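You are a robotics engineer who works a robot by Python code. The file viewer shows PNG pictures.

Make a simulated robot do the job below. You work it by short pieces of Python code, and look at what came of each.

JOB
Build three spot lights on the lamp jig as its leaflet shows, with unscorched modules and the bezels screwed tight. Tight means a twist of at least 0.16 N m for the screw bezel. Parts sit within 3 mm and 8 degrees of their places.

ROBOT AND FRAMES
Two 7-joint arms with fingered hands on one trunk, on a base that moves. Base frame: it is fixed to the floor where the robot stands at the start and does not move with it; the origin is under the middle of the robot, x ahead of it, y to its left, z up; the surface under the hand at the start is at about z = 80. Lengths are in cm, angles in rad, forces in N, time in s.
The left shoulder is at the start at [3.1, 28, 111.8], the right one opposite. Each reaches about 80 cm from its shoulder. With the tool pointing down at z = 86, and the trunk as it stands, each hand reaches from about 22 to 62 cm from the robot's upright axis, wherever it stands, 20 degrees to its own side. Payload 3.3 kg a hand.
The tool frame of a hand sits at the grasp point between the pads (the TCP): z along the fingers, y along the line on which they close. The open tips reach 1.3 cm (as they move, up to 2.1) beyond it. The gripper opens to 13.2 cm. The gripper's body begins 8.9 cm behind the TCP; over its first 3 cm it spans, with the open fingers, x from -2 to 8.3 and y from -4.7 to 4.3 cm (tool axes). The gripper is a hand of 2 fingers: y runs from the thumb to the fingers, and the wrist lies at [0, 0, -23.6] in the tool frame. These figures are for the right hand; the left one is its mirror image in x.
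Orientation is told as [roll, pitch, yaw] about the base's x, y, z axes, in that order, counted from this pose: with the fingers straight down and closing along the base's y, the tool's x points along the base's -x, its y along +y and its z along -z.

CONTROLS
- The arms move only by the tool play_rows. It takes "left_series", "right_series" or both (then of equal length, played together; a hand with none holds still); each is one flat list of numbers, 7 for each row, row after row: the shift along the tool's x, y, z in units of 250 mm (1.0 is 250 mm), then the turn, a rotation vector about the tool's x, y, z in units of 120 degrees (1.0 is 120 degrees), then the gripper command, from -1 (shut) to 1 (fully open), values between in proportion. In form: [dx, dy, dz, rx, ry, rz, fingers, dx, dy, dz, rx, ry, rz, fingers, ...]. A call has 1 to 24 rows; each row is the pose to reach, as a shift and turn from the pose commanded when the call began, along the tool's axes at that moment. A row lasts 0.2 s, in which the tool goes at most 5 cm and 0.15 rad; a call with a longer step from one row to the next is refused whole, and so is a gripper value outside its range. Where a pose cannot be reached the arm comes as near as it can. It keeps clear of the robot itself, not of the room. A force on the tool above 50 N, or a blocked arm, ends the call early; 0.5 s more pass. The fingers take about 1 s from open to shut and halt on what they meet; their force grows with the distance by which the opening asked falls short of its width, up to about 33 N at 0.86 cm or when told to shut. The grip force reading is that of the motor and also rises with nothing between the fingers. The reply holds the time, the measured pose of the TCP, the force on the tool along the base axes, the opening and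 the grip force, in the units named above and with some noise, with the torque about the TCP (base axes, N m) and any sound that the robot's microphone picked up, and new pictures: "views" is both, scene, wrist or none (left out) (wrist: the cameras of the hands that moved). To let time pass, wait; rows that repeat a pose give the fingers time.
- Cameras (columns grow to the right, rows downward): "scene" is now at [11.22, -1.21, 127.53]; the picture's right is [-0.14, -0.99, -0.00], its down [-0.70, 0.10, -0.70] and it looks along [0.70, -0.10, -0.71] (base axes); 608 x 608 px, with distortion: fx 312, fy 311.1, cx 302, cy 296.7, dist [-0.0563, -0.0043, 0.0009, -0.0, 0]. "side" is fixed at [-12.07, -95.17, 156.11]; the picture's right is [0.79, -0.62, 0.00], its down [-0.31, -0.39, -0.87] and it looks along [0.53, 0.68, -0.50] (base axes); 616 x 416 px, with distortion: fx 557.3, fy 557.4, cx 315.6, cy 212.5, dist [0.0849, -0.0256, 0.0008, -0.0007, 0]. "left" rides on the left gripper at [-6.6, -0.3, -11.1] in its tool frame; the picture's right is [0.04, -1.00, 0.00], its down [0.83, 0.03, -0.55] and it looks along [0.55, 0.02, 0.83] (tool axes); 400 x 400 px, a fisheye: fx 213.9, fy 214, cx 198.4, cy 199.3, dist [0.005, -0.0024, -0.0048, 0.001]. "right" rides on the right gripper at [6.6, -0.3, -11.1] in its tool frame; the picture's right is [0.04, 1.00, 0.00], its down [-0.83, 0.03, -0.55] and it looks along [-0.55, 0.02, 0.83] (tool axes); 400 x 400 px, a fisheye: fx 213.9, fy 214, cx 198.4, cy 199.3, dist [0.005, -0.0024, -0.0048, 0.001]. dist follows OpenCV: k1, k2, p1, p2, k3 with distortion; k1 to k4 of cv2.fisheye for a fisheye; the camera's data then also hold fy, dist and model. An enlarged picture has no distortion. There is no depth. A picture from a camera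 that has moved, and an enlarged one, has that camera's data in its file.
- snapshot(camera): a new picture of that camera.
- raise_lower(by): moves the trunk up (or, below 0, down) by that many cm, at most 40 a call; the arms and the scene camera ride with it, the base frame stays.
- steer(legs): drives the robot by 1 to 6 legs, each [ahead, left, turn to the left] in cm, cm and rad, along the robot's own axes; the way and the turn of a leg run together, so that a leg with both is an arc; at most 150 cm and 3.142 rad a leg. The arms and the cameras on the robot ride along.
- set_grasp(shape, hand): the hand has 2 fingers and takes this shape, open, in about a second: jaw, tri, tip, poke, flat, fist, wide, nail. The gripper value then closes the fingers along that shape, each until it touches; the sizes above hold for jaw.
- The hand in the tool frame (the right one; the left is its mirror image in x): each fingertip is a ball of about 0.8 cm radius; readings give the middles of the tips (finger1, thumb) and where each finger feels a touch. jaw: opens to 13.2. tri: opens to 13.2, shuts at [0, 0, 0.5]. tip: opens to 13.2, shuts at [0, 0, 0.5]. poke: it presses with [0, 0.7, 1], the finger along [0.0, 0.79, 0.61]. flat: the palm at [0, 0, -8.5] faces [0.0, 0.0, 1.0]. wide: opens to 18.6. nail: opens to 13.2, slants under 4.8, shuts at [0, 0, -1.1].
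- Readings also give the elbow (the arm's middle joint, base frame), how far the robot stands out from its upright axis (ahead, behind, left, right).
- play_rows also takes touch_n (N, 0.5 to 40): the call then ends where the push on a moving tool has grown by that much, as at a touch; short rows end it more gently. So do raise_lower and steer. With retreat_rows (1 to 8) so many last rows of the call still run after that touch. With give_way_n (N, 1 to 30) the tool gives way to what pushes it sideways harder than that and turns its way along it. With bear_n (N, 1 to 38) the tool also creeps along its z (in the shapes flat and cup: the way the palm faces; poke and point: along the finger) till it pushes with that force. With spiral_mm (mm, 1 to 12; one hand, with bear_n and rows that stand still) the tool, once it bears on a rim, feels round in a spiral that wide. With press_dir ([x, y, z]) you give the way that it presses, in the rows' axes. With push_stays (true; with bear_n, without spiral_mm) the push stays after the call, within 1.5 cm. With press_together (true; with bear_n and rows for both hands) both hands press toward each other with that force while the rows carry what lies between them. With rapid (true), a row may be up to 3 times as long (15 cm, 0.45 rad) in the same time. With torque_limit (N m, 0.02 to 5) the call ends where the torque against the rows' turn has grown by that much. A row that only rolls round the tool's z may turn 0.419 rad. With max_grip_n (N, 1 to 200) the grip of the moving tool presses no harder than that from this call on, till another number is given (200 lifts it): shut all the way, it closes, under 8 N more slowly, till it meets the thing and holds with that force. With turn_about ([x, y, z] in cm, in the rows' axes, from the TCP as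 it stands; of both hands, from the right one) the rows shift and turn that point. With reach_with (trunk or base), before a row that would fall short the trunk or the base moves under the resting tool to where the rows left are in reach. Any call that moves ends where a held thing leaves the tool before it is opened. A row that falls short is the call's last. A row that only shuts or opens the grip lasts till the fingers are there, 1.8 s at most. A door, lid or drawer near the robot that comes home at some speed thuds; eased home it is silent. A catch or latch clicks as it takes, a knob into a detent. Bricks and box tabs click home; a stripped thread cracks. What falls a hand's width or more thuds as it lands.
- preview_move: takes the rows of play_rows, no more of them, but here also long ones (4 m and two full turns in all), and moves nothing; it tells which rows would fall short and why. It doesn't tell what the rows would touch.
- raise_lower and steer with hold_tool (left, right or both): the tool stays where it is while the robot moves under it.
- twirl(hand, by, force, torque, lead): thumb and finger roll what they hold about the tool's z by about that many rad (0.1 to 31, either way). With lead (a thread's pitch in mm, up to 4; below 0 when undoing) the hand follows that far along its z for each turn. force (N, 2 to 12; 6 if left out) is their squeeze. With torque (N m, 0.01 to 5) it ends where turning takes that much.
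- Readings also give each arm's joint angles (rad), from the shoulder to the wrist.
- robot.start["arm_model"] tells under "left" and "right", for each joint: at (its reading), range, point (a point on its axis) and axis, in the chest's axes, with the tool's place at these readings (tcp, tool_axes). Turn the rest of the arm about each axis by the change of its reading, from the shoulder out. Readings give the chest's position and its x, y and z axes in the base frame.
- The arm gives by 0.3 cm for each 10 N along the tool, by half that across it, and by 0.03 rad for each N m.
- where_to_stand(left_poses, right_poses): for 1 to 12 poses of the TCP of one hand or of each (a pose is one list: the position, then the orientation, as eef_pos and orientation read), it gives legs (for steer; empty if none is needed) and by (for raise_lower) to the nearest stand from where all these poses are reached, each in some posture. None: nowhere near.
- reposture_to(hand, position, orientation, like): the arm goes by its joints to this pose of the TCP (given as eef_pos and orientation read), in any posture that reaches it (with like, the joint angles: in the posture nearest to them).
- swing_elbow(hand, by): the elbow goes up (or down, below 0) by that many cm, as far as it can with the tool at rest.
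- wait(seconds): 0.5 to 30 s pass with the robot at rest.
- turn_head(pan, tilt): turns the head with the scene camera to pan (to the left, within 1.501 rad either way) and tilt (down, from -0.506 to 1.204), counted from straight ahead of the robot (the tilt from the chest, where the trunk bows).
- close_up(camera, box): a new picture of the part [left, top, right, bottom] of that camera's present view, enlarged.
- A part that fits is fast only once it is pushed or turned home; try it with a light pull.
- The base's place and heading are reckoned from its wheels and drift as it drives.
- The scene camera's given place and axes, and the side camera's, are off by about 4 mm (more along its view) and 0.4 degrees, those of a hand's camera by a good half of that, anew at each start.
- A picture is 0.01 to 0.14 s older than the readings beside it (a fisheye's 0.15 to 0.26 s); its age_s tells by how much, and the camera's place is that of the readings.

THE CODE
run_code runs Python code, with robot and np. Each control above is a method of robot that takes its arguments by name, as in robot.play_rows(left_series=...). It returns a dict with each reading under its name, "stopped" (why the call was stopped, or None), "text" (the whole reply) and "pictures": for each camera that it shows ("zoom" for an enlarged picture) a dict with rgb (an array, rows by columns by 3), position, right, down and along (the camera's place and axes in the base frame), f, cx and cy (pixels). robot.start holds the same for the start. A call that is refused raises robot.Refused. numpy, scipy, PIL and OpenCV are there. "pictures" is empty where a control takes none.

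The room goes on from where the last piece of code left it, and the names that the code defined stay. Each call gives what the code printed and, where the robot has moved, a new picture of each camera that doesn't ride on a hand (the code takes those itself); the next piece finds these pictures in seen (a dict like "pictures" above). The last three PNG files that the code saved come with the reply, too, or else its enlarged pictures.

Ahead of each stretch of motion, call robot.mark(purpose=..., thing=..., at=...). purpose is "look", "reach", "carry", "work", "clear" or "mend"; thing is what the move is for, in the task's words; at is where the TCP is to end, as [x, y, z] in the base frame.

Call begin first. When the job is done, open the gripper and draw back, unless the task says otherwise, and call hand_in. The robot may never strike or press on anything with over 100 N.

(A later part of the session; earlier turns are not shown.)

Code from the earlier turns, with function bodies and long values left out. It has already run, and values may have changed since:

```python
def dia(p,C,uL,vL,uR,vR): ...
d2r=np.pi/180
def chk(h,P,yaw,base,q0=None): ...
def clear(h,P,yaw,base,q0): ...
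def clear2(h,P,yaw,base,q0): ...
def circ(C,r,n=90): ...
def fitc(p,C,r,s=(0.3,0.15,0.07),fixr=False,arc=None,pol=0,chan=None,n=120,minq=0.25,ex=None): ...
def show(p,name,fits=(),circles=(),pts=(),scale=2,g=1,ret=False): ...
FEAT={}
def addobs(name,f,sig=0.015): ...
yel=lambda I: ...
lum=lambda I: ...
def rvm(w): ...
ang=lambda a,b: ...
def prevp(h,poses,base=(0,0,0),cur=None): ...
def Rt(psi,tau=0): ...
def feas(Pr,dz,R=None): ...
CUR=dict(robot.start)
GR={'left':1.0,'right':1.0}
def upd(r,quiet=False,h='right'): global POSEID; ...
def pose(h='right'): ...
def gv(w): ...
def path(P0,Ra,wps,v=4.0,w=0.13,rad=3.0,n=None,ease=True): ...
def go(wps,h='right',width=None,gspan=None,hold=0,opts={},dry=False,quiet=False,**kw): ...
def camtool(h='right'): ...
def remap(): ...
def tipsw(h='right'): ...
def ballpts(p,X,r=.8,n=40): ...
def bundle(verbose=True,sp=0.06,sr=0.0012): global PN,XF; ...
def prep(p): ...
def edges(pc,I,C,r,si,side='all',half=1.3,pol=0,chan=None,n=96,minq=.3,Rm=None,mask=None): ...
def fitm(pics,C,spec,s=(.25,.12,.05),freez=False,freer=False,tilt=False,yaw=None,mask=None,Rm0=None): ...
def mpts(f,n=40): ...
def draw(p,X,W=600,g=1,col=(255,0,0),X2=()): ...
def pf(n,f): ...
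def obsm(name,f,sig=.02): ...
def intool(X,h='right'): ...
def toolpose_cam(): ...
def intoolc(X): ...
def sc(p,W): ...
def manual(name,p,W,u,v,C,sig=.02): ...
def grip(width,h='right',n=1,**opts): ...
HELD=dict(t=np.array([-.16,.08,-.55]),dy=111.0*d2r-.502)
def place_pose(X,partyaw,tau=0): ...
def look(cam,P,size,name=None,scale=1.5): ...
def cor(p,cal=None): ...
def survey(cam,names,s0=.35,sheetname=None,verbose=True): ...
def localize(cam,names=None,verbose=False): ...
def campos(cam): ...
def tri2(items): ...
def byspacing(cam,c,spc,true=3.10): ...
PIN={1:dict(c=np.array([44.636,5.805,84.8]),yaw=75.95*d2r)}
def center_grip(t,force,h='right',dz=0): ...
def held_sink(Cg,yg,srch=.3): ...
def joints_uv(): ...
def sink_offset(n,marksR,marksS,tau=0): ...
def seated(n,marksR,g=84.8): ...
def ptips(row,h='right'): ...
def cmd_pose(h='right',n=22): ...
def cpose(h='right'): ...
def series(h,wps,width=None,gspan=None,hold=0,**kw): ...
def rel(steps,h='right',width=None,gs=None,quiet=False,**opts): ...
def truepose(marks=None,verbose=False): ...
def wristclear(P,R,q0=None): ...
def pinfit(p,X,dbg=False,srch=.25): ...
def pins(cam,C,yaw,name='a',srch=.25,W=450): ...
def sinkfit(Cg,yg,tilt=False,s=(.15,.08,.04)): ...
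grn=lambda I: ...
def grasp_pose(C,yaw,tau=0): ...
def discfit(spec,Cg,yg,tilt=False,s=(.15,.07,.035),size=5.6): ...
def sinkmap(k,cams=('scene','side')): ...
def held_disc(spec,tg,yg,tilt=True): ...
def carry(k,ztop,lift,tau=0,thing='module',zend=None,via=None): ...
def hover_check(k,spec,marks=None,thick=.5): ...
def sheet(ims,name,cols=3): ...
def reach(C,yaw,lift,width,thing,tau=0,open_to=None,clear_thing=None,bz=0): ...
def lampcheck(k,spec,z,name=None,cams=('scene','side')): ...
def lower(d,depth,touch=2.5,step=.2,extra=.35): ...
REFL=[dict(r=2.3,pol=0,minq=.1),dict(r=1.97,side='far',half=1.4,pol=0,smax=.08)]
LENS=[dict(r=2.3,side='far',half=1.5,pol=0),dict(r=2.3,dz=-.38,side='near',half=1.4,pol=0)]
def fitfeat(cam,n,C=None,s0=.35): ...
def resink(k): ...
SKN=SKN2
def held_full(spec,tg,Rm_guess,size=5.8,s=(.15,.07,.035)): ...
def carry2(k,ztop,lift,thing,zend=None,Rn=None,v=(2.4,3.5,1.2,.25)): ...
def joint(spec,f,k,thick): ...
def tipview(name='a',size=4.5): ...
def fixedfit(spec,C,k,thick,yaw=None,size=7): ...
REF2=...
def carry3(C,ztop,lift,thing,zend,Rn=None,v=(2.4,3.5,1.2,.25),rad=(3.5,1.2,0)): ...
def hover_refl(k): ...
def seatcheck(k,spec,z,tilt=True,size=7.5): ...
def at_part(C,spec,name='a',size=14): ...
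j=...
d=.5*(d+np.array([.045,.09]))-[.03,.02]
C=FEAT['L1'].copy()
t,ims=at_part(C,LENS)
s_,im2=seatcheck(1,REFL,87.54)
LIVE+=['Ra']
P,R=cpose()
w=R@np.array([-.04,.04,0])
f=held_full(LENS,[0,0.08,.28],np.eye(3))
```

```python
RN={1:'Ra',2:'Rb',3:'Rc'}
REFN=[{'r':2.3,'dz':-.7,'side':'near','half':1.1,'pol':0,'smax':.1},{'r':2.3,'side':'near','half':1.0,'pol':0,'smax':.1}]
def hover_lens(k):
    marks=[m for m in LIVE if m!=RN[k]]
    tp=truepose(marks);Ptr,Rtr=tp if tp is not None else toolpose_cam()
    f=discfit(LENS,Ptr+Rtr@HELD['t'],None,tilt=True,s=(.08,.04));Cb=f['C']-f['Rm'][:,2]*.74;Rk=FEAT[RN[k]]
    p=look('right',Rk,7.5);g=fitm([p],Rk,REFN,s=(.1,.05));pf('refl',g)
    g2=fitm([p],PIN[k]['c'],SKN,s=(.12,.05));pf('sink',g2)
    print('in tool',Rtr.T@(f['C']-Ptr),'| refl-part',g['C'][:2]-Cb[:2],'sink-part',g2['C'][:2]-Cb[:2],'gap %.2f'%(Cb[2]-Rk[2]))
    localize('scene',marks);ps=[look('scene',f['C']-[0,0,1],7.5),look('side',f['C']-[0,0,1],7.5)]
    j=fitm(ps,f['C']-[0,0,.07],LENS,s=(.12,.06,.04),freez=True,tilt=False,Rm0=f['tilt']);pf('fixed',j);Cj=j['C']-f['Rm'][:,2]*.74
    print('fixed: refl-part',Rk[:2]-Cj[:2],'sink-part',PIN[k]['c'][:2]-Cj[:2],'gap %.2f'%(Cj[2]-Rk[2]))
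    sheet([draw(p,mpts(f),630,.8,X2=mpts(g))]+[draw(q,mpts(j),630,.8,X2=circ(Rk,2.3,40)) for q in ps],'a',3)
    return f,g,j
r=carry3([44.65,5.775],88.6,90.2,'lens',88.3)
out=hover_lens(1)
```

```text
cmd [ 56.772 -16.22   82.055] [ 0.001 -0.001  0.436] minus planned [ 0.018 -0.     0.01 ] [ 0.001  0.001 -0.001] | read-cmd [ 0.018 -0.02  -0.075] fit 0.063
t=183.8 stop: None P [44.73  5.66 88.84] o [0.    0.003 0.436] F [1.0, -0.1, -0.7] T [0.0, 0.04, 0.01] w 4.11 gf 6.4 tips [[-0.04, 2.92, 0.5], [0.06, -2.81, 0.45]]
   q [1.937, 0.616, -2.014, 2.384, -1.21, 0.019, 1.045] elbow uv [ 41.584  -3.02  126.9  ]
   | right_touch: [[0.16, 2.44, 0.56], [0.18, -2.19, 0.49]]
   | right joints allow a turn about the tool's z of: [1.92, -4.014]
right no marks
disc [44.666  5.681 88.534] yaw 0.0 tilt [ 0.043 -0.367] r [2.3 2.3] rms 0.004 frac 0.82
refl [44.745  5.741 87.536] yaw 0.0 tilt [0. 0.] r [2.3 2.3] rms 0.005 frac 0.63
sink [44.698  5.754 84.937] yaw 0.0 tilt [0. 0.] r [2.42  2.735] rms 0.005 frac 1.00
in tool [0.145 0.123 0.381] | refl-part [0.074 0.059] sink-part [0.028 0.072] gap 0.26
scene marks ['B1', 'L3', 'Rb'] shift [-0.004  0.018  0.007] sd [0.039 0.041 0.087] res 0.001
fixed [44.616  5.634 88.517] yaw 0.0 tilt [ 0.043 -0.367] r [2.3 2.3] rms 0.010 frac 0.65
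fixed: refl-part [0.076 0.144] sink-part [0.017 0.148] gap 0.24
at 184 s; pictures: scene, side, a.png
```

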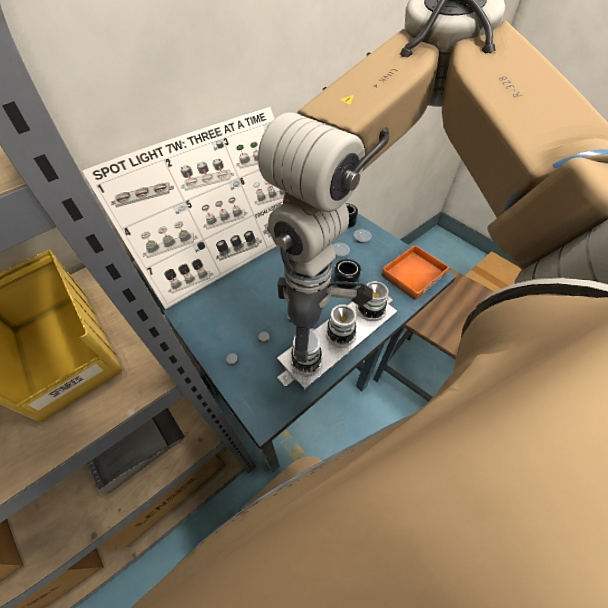

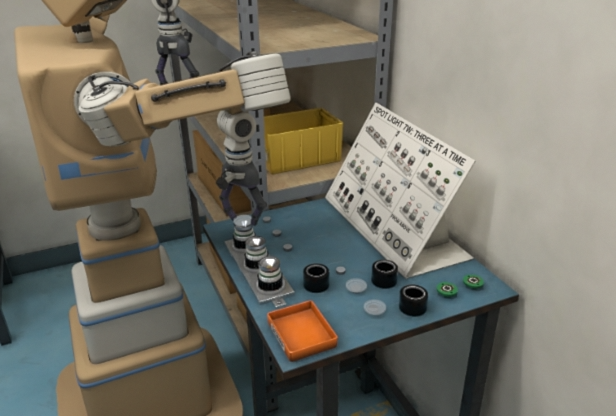

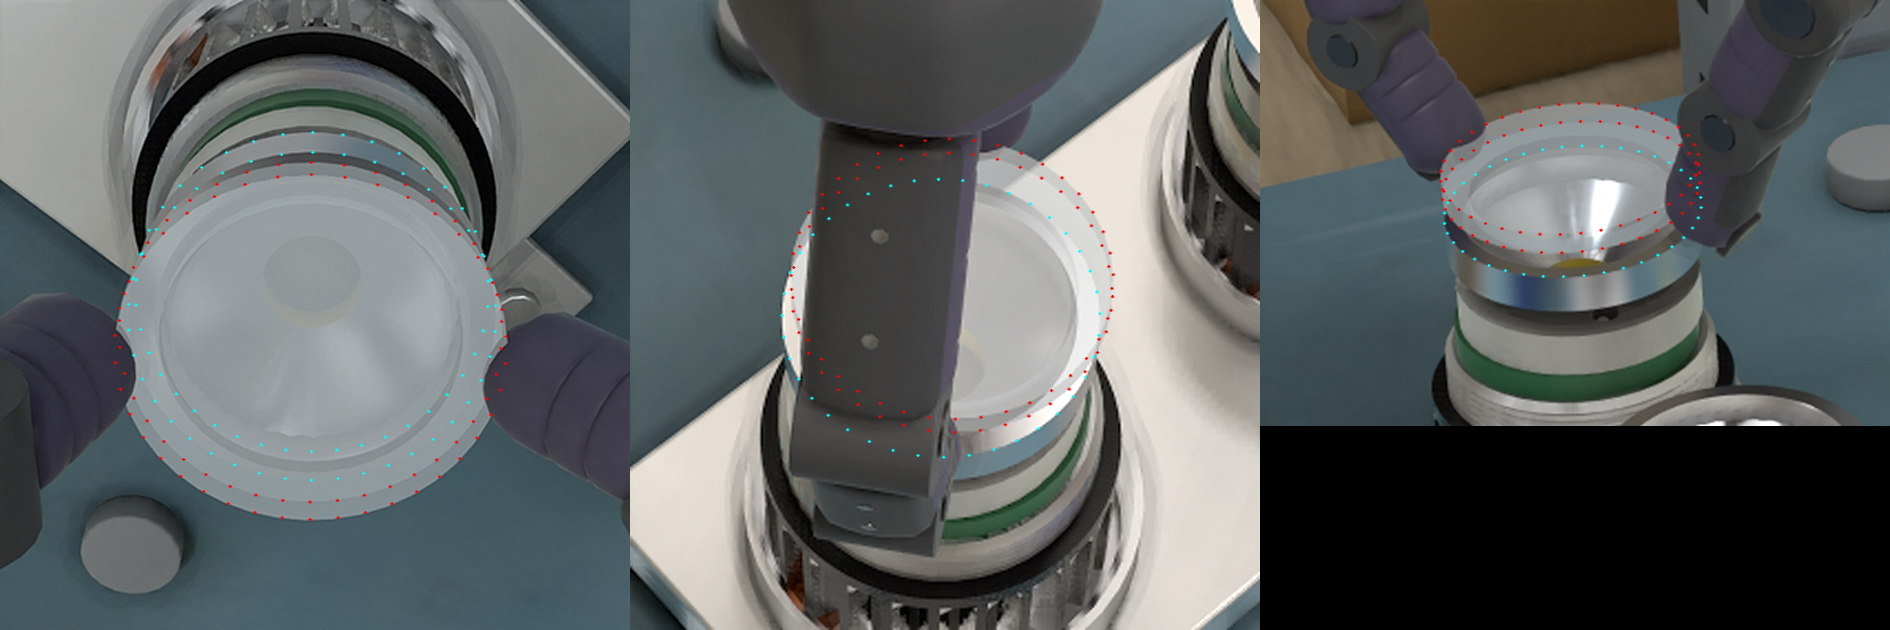

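```python
r=lower([0.04,0.10],.6,touch=3.2,step=.15,extra=.2)
P,R=toolpose_cam();f=held_full(LENS,HELD['t'],R@HELD['Q'],s=(.08,.04))
s_,ims=seatcheck(1,LENS,f['C'][2])
sheet([draw(f['pics'][0],mpts(f),630,.8)]+ims,'a',3)
```

```text
cmd [44.779  5.71  88.878] [ 0.    -0.001  0.436] minus planned [-0.021  0.004 -0.036] [-0.001 -0.001  0.   ] | read-cmd [-0.049 -0.05  -0.038] fit 0.057
t=185.2 stop: None P [44.83  5.82 88.32] o [-0.002  0.003  0.436] F [0.0, 0.2, 1.8] T [-0.02, 0.02, -0.02] w 4.11 gf 6.0 tips [[-0.04, 2.92, 0.5], [0.06, -2.81, 0.45]]
   q [1.927, 0.599, -2.046, 2.372, -1.183, -0.009, 1.042] elbow uv [ 41.649  -2.388 126.85 ]
   | right_touch: [[0.06, 2.39, 0.46], [0.08, -2.24, 0.57]]
   | right joints allow a turn about the tool's z of: [1.92, -4.014]
held [44.569  5.845 87.963] yaw 0.0 tilt [ 0.589 -0.186] r [2.3 2.3] rms 0.005 frac 0.74
held t [0.181 0.117 0.313] normal [ 0.006 -0.011 -1.   ]
scene marks ['B1', 'L3', 'Rb'] shift [-0.003  0.011  0.006] sd [0.039 0.041 0.087] res 0.001
seat1 [44.676  5.862 87.967] yaw 0.0 tilt [-1.967  0.833] r [2.3 2.3] rms 0.011 frac 0.45
    off sink [0.039 0.08 ]
at 185 s; pictures: scene, side, a.png
```

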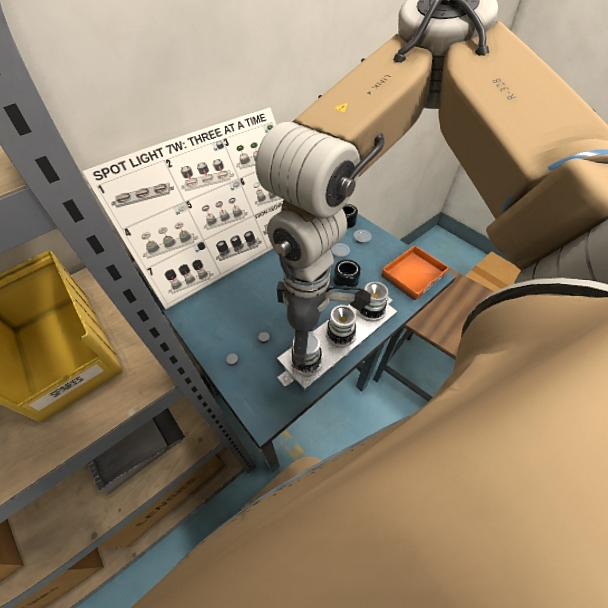

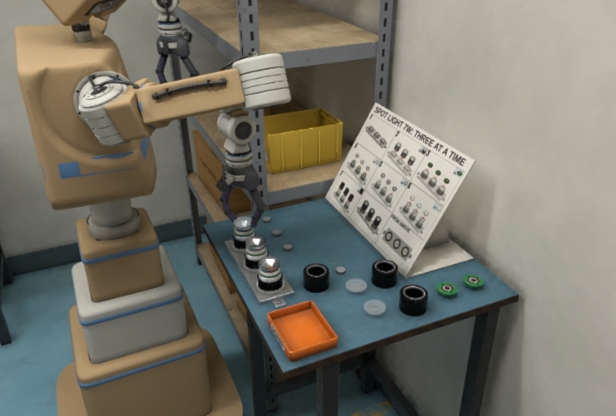

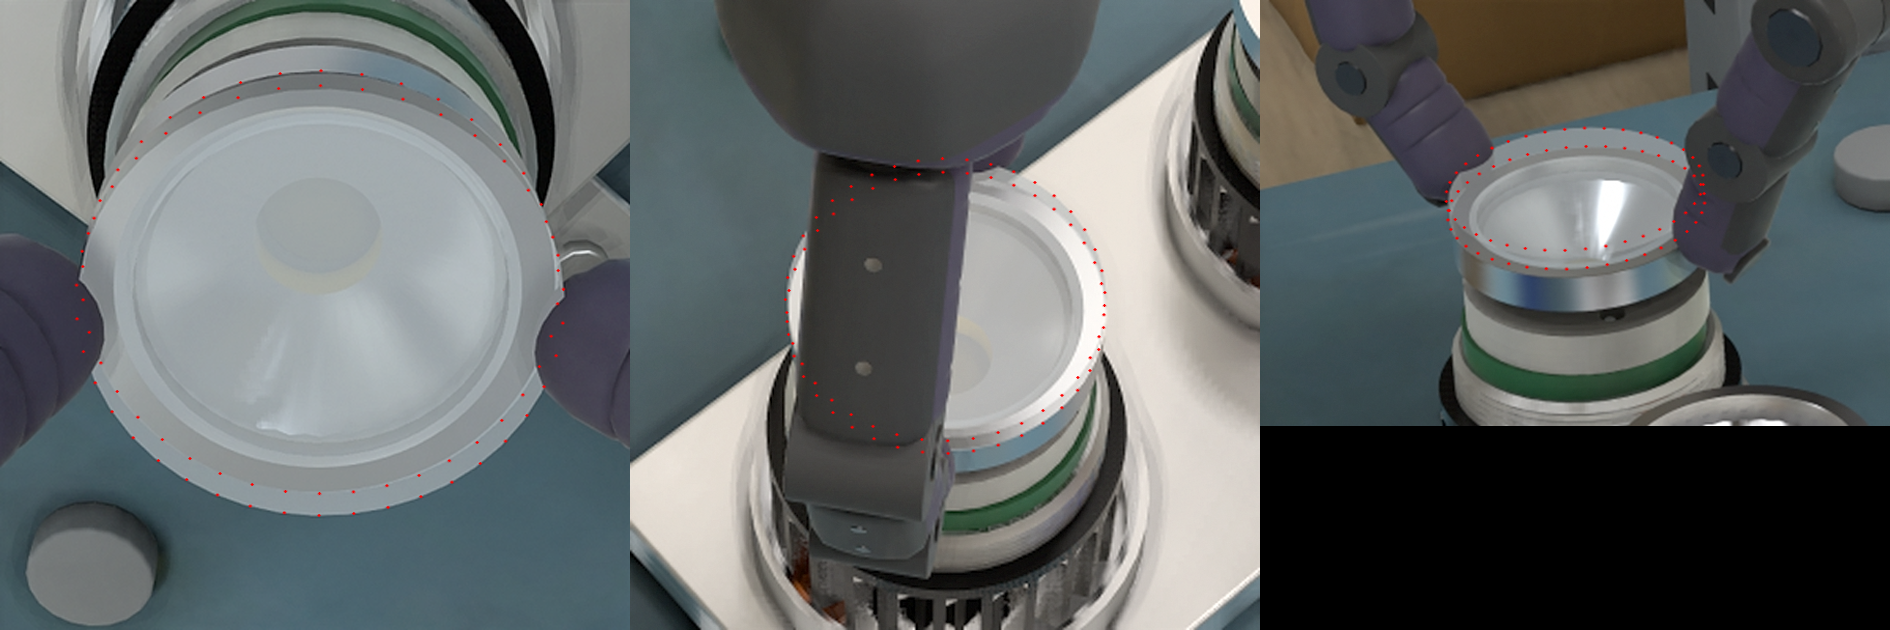

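```python
def axischeck(k,f):
    p=look('right',np.r_[PIN[k]['c'][:2],86.5],8.5)
    g2=fitm([p],PIN[k]['c'],SKN,s=(.2,.1,.05));pf('sink',g2)
    g=fitm([p],np.r_[g2['C'][:2],87.54],REFN[:1],s=(.1,.05));pf('refl',g)
    l=fitm([p],f['C'],LENS,s=(.06,.04),freez=True,tilt=True);pf('lens',l)
    print('lens-sink',l['C'][:2]-g2['C'][:2],'refl-sink',g['C'][:2]-g2['C'][:2])
    return draw(p,mpts(l),800,.8,X2=np.r_[mpts(g),mpts(g2)])
sheet([axischeck(1,f)],'a')
```

```text
sink [44.562  5.845 84.937] yaw 0.0 tilt [0. 0.] r [2.42  2.735] rms 0.006 frac 1.00
refl [44.546  5.803 87.54 ] yaw 0.0 tilt [0. 0.] r [2.3] rms 0.011 frac 0.67
lens [44.565  5.839 87.971] yaw 0.0 tilt [ 0.716 -0.135] r [2.3 2.3] rms 0.005 frac 0.73
lens-sink [ 0.002 -0.006] refl-sink [-0.017 -0.043]
at 185 s; pictures: a.png
```

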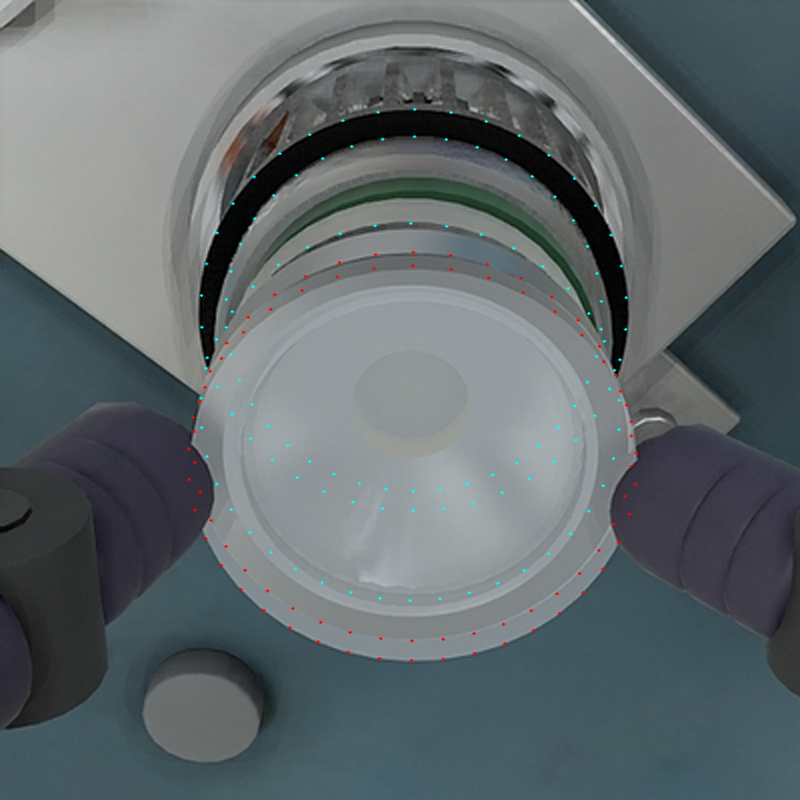

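```python
LIVE.remove('Ra')
C=FEAT['L2'].copy()
reach(C-[0,0,.14],-20*d2r,90.5,5.7,'lens',open_to=5.6,clear_thing='lens')
t,ims=at_part(C,LENS)
s_,im2=seatcheck(1,LENS,87.92,tilt=False)
sheet(ims+im2,'a',3)
```

```text
cmd [44.804  5.803 88.131] [-0.001  0.003  0.436] minus planned [-0.015 -0.006  0.003] [-0.003  0.003  0.   ] | read-cmd [0.026 0.017 0.189] fit 0.077
t=186.2 stop: None P [44.88  5.77 88.19] o [0.    0.003 0.436] F [0.6, 0.7, -0.2] T [-0.02, -0.01, 0.02] w 5.64 gf 0.1 tips [[-0.02, 3.62, 0.42], [-0.01, -3.69, 0.4]]
   q [1.922, 0.597, -2.047, 2.368, -1.183, -0.012, 1.04] elbow uv [ 41.923  -2.415 126.66 ]
   | left_mean force: [0.28, 0.1, 0.2]
   | right_mean force: [-0.04, -0.03, 0.93]
   | right joints allow a turn about the tool's z of: [1.92, -4.014]
   cmd [44.829  5.806 88.127] [-0.     0.001  0.436] minus planned [ 0.01  -0.004 -0.001] [-0.001  0.001 -0.   ] | read-cmd [ 0.051 -0.036  0.063] fit 0.056
t=190.6 stop: None P [ 55.2  -23.56  82.05] o [-0.001 -0.002 -0.347] F [-0.2, 0.6, 0.6] T [0.0, 0.0, -0.02] w 5.64 gf 0.1 tips [[-0.02, 3.62, 0.42], [-0.01, -3.69, 0.4]]
   q [1.651, 0.805, -2.135, 0.995, -1.136, 0.309, 0.367] elbow uv [ 39.27   -7.417 119.59 ]
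   | right joints allow a turn about the tool's z of: [2.967, -3.491]
right marks ['B1', 'B2'] shift [ 0.062 -0.005 -0.137] sd [0.015 0.016 0.02 ] res 0.004
   cmd [ 54.967 -23.524  81.971] [ 0.002  0.    -0.349] minus planned [ 0.021  0.021 -0.024] [ 0.002 -0.    -0.   ] | read-cmd [ 0.233 -0.036  0.079] fit 0.060
   true [ 54.982 -23.532  81.949] true-cmd [ 0.015 -0.009 -0.022] rot [-0.003 -0.002  0.003]
disc [ 54.964 -23.526  81.679] yaw 0.0 tilt [0. 0.] r [2.3 2.3] rms 0.004 frac 1.00
in tool [ 0.02 -0.    0.27] | by cmd [ 0.012 -0.027  0.336]
scene marks ['B1', 'L2', 'Rb', 'Rc'] shift [-0.006  0.006  0.008] sd [0.042 0.04  0.08 ] res 0.003
seat1 [44.678  5.787 87.922] yaw 0.0 tilt [0. 0.] r [2.3 2.3] rms 0.009 frac 0.79
    off sink [0.04  0.005]
at 191 s; pictures: scene, side, a.png
```

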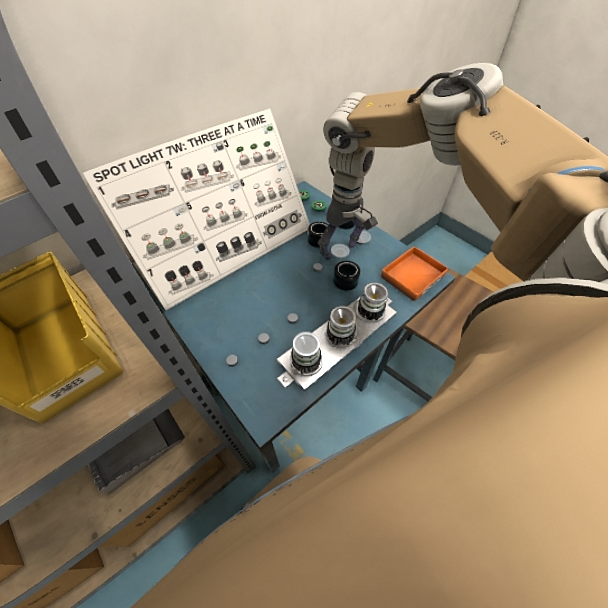

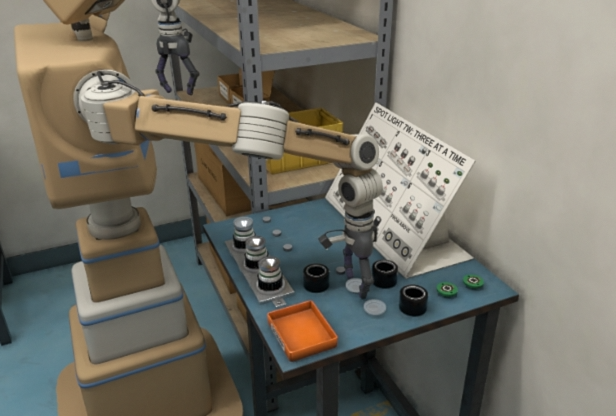

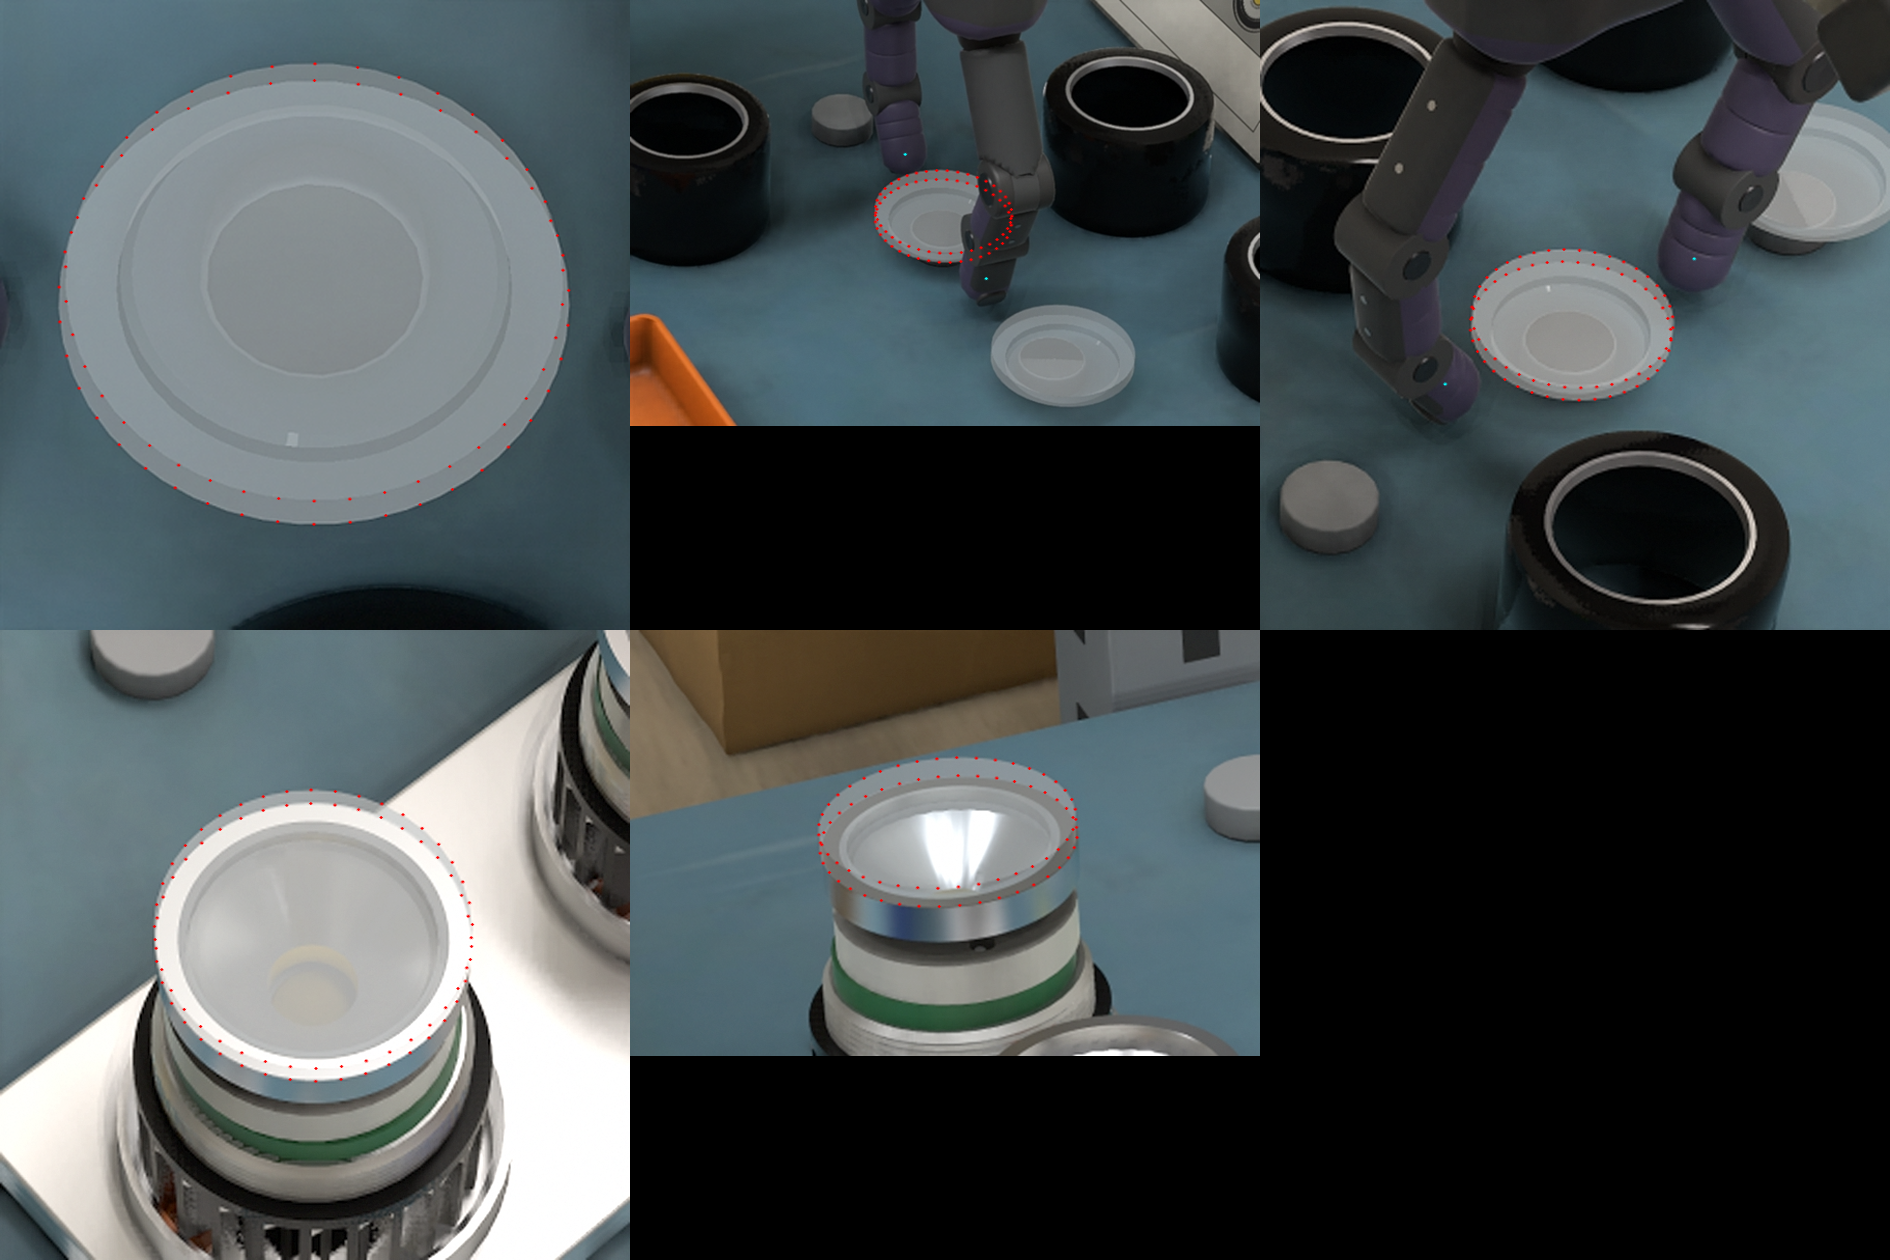

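```python
LC={1:s_['C'].copy()}
grip(0,max_grip_n=6);LIVE.remove('L2')
f=held_full(LENS,t,np.eye(3))
assert CUR['right_grasp_force']>4 and np.degrees(np.linalg.norm(f['tilt']))<2 and .17<HELD['t'][2]<.42
r=carry3([42.505,-2.94],88.6,90.3,'lens',88.2)
out=hover_lens(2)
```

```text
t=191.8 stop: None P [ 55.07 -23.53  82.19] o [ 0.001 -0.002 -0.347] F [-0.4, 0.7, -0.8] T [0.02, -0.02, 0.02] w 4.31 gf 5.4 tips [[0.06, 2.78, 0.49], [0.02, -3.02, 0.41]]
   q [1.653, 0.806, -2.135, 0.997, -1.138, 0.307, 0.367] elbow uv [ 39.27   -7.417 119.59 ]
   | left_mean force: [0.05, 0.05, -0.15]
   | right_mean force: [0.07, 0.22, -0.07]
   | right_touch: [[-0.06, 2.28, 0.5], [0.15, -2.26, 0.48]]
   | right joints allow a turn about the tool's z of: [2.967, -3.491]
held [ 54.861 -23.54   81.835] yaw 0.0 tilt [ 1.025 -0.8  ] r [2.3 2.3] rms 0.003 frac 0.94
held t [ 0.    -0.002  0.359] normal [ 0.003 -0.022 -1.   ]
   cmd [ 54.964 -23.526  81.973] [ 0.001 -0.    -0.348] minus planned [ 0.018  0.018 -0.022] [ 0.    -0.     0.001] | read-cmd [ 0.106 -0.004  0.217] fit 0.057
t=195.7 stop: None P [42.55 -2.99 88.9 ] o [ 0.001 -0.002 -0.347] F [1.2, -0.2, 0.1] T [-0.04, 0.02, 0.02] w 4.11 gf 5.7 tips [[0.06, 2.78, 0.49], [-0.01, -2.86, 0.47]]
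   q [1.981, 0.986, -2.073, 2.388, -1.297, 0.014, 1.47] elbow uv [ 34.757 -11.124 125.27 ]
   | right_touch: [[-0.2, 2.22, 0.52], [0.01, -2.4, 0.81]]
   | right joints allow a turn about the tool's z of: [1.396, -4.363]
right no marks
disc [42.406 -3.077 88.517] yaw 0.0 tilt [ 3.662 -1.775] r [2.3 2.3] rms 0.005 frac 0.82
refl [42.462 -3.057 87.536] yaw 0.0 tilt [0. 0.] r [2.3 2.3] rms 0.003 frac 0.53
sink [42.416 -3.092 84.949] yaw 0.0 tilt [0. 0.] r [2.42  2.735] rms 0.008 frac 1.00
in tool [-0.019 -0.035  0.499] | refl-part [ 0.033 -0.028] sink-part [-0.013 -0.063] gap 0.24
scene marks ['B2'] shift [-0.006 -0.    -0.004] sd [0.055 0.063 0.146] res 0.000
fixed [42.478 -3.077 88.426] yaw 0.0 tilt [ 3.662 -1.775] r [2.3 2.3] rms 0.008 frac 0.60
fixed: refl-part [0.036 0.11 ] sink-part [0.    0.078] gap 0.15
at 196 s; pictures: scene, side, a.png
```

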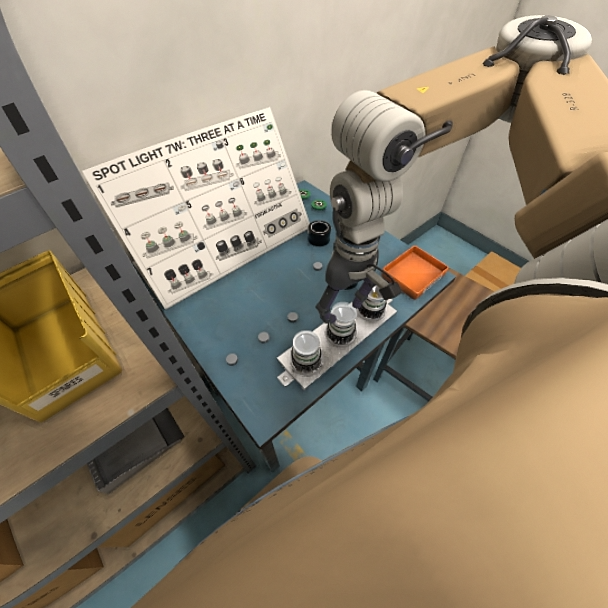

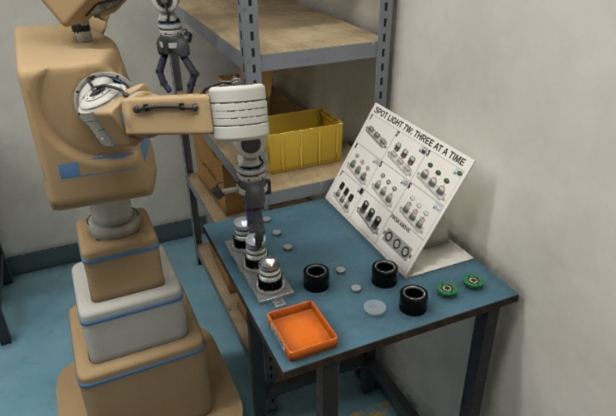

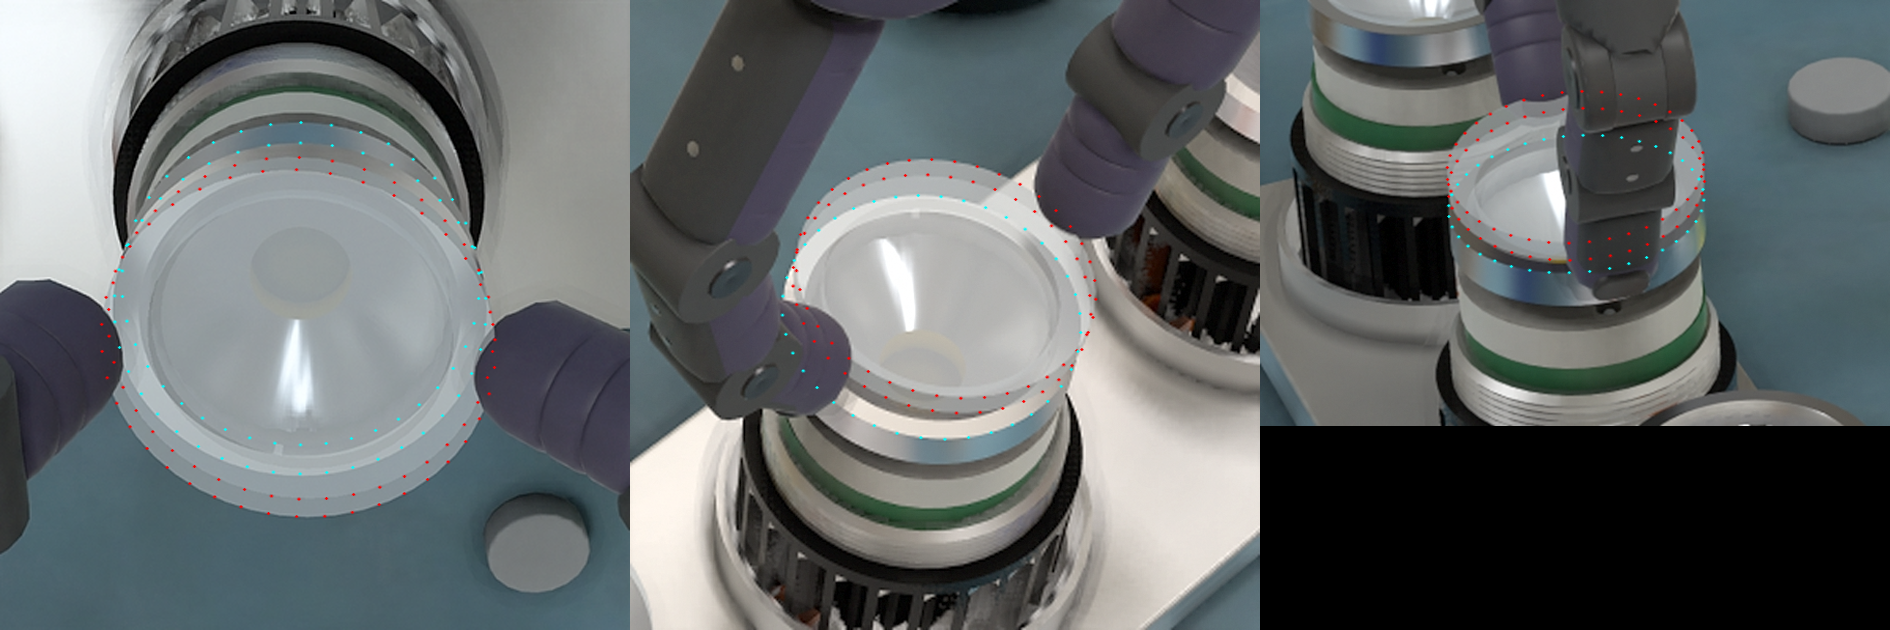

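```python
f,g,j=out
ps=[look('scene',j['C'],6),look('side',j['C'],6)];pr=look('right',j['C'],6)
j2=fitm(ps,j['C'],LENS,s=(.08,.04),freez=True,tilt=True,Rm0=f['tilt']);pf('fixed',j2)
j3=fitm(ps[:1],j['C'],LENS,s=(.08,.04),freez=True,tilt=True,Rm0=f['tilt']);pf('scene',j3)
f2=fitm([pr],f['C'],LENS,s=(.08,.04),freez=True,tilt=True,Rm0=f['tilt']);pf('hand',f2)
for q in (j2,j3): print(q['C']-q['Rm'][:,2]*.74-FEAT['Rb'])
sheet([draw(pr,mpts(f2),630,.8)]+[draw(q,mpts(j2),630,.8,X2=circ(FEAT['Rb'],1.97,40)) for q in ps],'a',3)
```

```text
fixed [42.472 -3.073 88.43 ] yaw 0.0 tilt [ 3.86  -1.925] r [2.3 2.3] rms 0.008 frac 0.64
scene [42.5   -3.126 88.351] yaw 0.0 tilt [ 3.534 -1.752] r [2.3 2.3] rms 0.007 frac 0.70
hand [42.4   -3.073 88.535] yaw 0.0 tilt [ 3.752 -1.731] r [2.3 2.3] rms 0.005 frac 0.78
[-0.041 -0.103  0.156]
[-0.015 -0.161  0.077]
at 196 s; pictures: a.png
```

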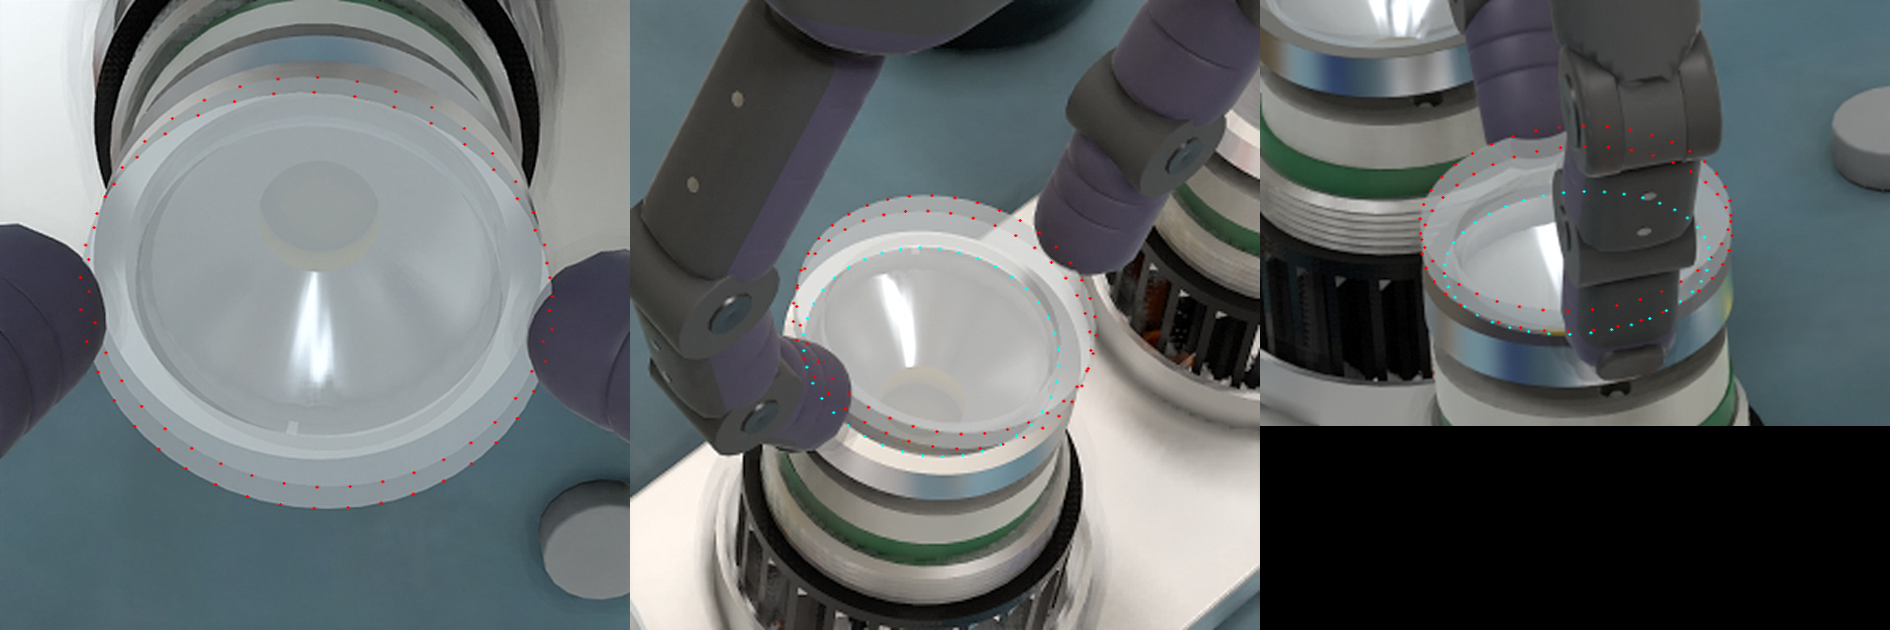

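```python
d=[0.01,0.08]
r=rel([[*d,0],[*d,-.2],[*d,-.4],[*d,-.55],[*d,-.7]],touch_n=3.2)
P,R=toolpose_cam();f=held_full(LENS,[0,0,.36],np.eye(3),s=(.15,.08,.04))
s_,ims=seatcheck(2,LENS,87.95)
sheet([axischeck(2,f)]+ims,'a',3)
```

```text
cmd [42.53  -2.956 88.901] [-0.001 -0.001 -0.349] minus planned [ 0.024  0.002 -0.008] [-0.002  0.    -0.001] | read-cmd [ 0.02  -0.034 -0.001] fit 0.053
t=196.9 stop: None P [42.47 -2.86 88.41] o [-0.001 -0.002 -0.347] F [-0.6, -0.5, 2.1] T [-0.03, 0.02, 0.0] w 4.11 gf 5.9 tips [[-0.09, 2.96, 0.61], [0.03, -2.79, 0.37]]
   q [1.96, 0.977, -2.079, 2.381, -1.288, -0.009, 1.47] elbow uv [ 35.065 -10.824 124.73 ]
   | right_touch: [[-0.1, 2.29, 0.56], [0.01, -2.29, 0.56]]
   | right joints allow a turn about the tool's z of: [1.396, -4.363]
held [42.701 -3.117 87.861] yaw 0.0 tilt [3.313 1.03 ] r [2.3 2.3] rms 0.007 frac 0.83
held t [-0.162 -0.     0.539] normal [-0.039 -0.051 -0.998]
scene marks ['B2'] shift [-0.007 -0.005  0.001] sd [0.055 0.063 0.146] res 0.000
seat2 [42.551 -2.884 87.94 ] yaw 0.0 tilt [ 1.877 -0.244] r [2.3 2.3] rms 0.009 frac 0.55
    off sink [0.05  0.068]
sink [42.537 -3.117 84.949] yaw 0.0 tilt [0. 0.] r [2.42  2.735] rms 0.006 frac 1.00
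refl [42.454 -3.067 87.54 ] yaw 0.0 tilt [0. 0.] r [2.3] rms 0.011 frac 0.61
lens [42.663 -3.114 87.936] yaw 0.0 tilt [3.085 2.103] r [2.3 2.3] rms 0.007 frac 0.73
lens-sink [0.126 0.002] refl-sink [-0.083  0.05 ]
at 197 s; pictures: scene, side, a.png
```

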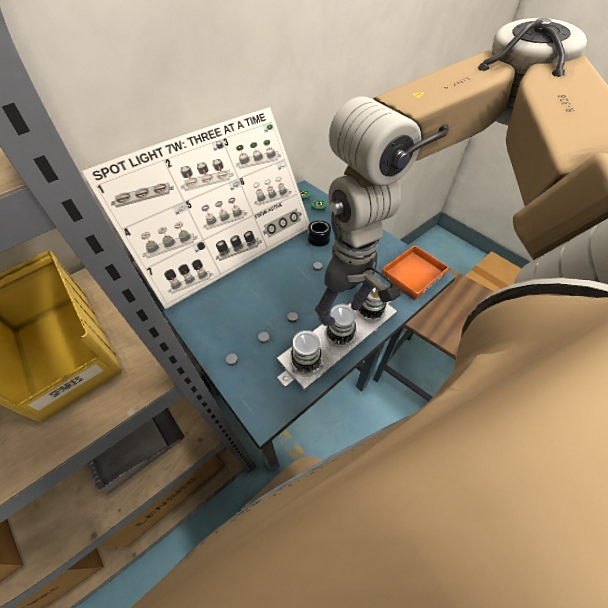

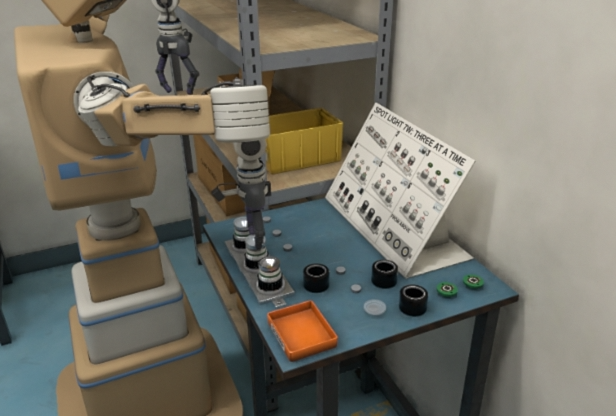

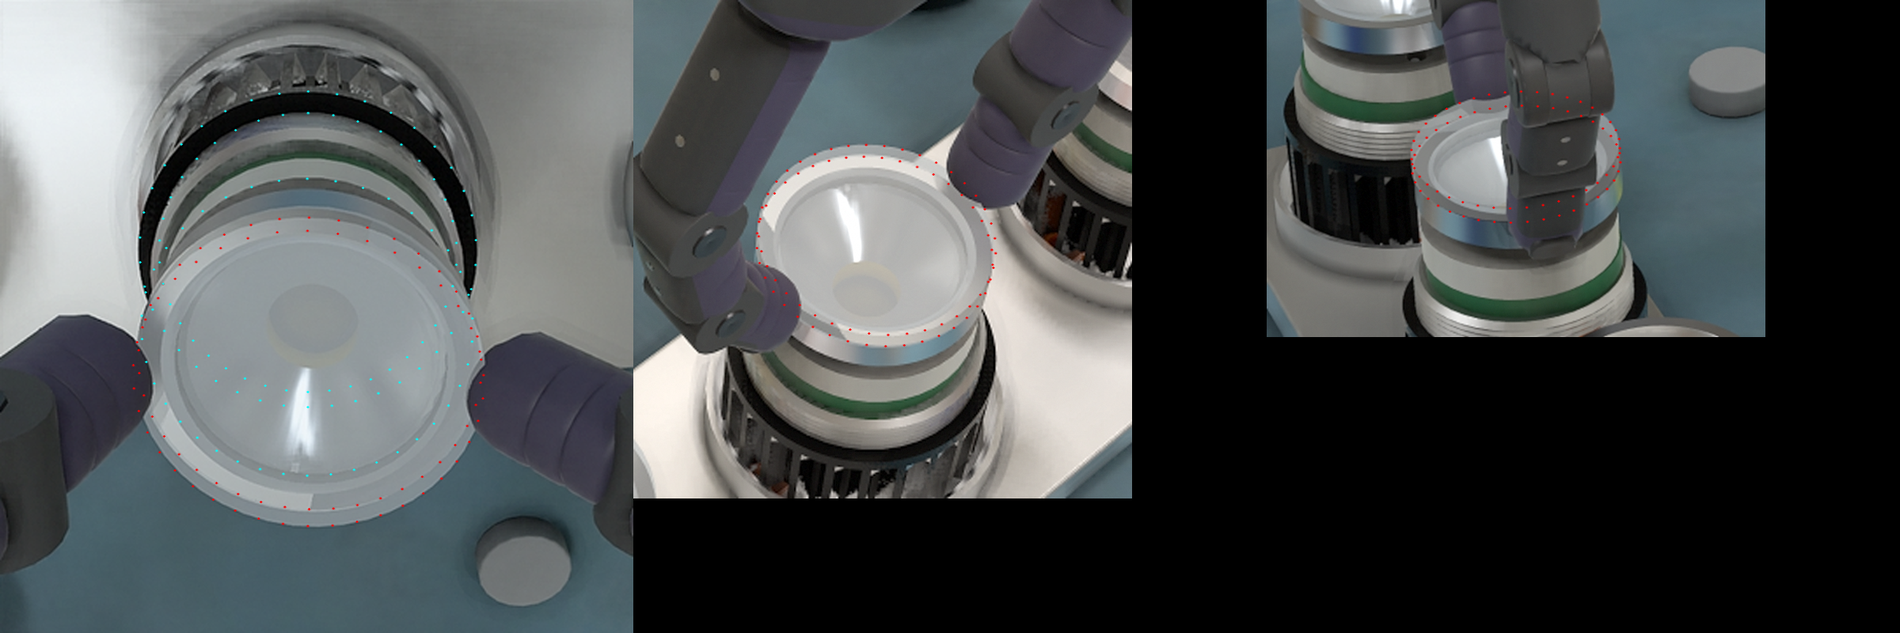

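```python
robot.mark(purpose='clear',thing='lens',at=[42.5,-2.93,90.5])
r=rel([[-.03,-.05,0],[-.03,-.05,0]],gs=[-1,gv(5.6)])
P,R=toolpose_cam();f=held_full(LENS,[0,0,.4],np.eye(3),s=(.15,.08,.04))
s_,ims=seatcheck(2,LENS,87.92,tilt=False)
sheet([axischeck(2,f)]+ims,'a',3)
```

```text
cmd [42.511 -2.877 88.207] [ 0.    0.   -0.35] minus planned [-0.029 -0.001  0.006] [ 0.002  0.    -0.001] | read-cmd [-0.041  0.017  0.203] fit 0.067
t=198.0 stop: None P [42.46 -3.02 88.21] o [-0.001 -0.002 -0.347] F [0.9, 0.2, 0.0] T [-0.06, 0.0, -0.01] w 5.65 gf 0.1 tips [[-0.04, 3.54, 0.5], [0.02, -3.62, 0.39]]
   q [1.955, 0.983, -2.08, 2.381, -1.286, -0.014, 1.464] elbow uv [ 34.943 -10.915 124.67 ]
   | right joints allow a turn about the tool's z of: [1.571, -4.363]
held [42.251 -2.763 87.714] yaw 0.0 tilt [-6.393 -7.245] r [2.3 2.3] rms 0.008 frac 0.66
held t [0.099 0.101 0.464] normal [ 0.155  0.062 -0.986]
scene marks ['B2'] shift [-0.006 -0.001 -0.003] sd [0.055 0.063 0.146] res 0.000
seat2 [42.521 -2.891 87.934] yaw 0.0 tilt [0. 0.] r [2.3 2.3] rms 0.011 frac 0.64
    off sink [0.02  0.061]
sink [42.332 -2.852 84.949] yaw 0.0 tilt [0. 0.] r [2.42  2.735] rms 0.006 frac 1.00
refl [42.245 -2.816 87.54 ] yaw 0.0 tilt [0. 0.] r [2.3] rms 0.012 frac 0.67
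lens [42.273 -2.77  87.599] yaw 0.0 tilt [-0.842 -1.964] r [2.3 2.3] rms 0.006 frac 0.83
lens-sink [-0.059  0.081] refl-sink [-0.087  0.035]
at 198 s; pictures: scene, side, a.png
```

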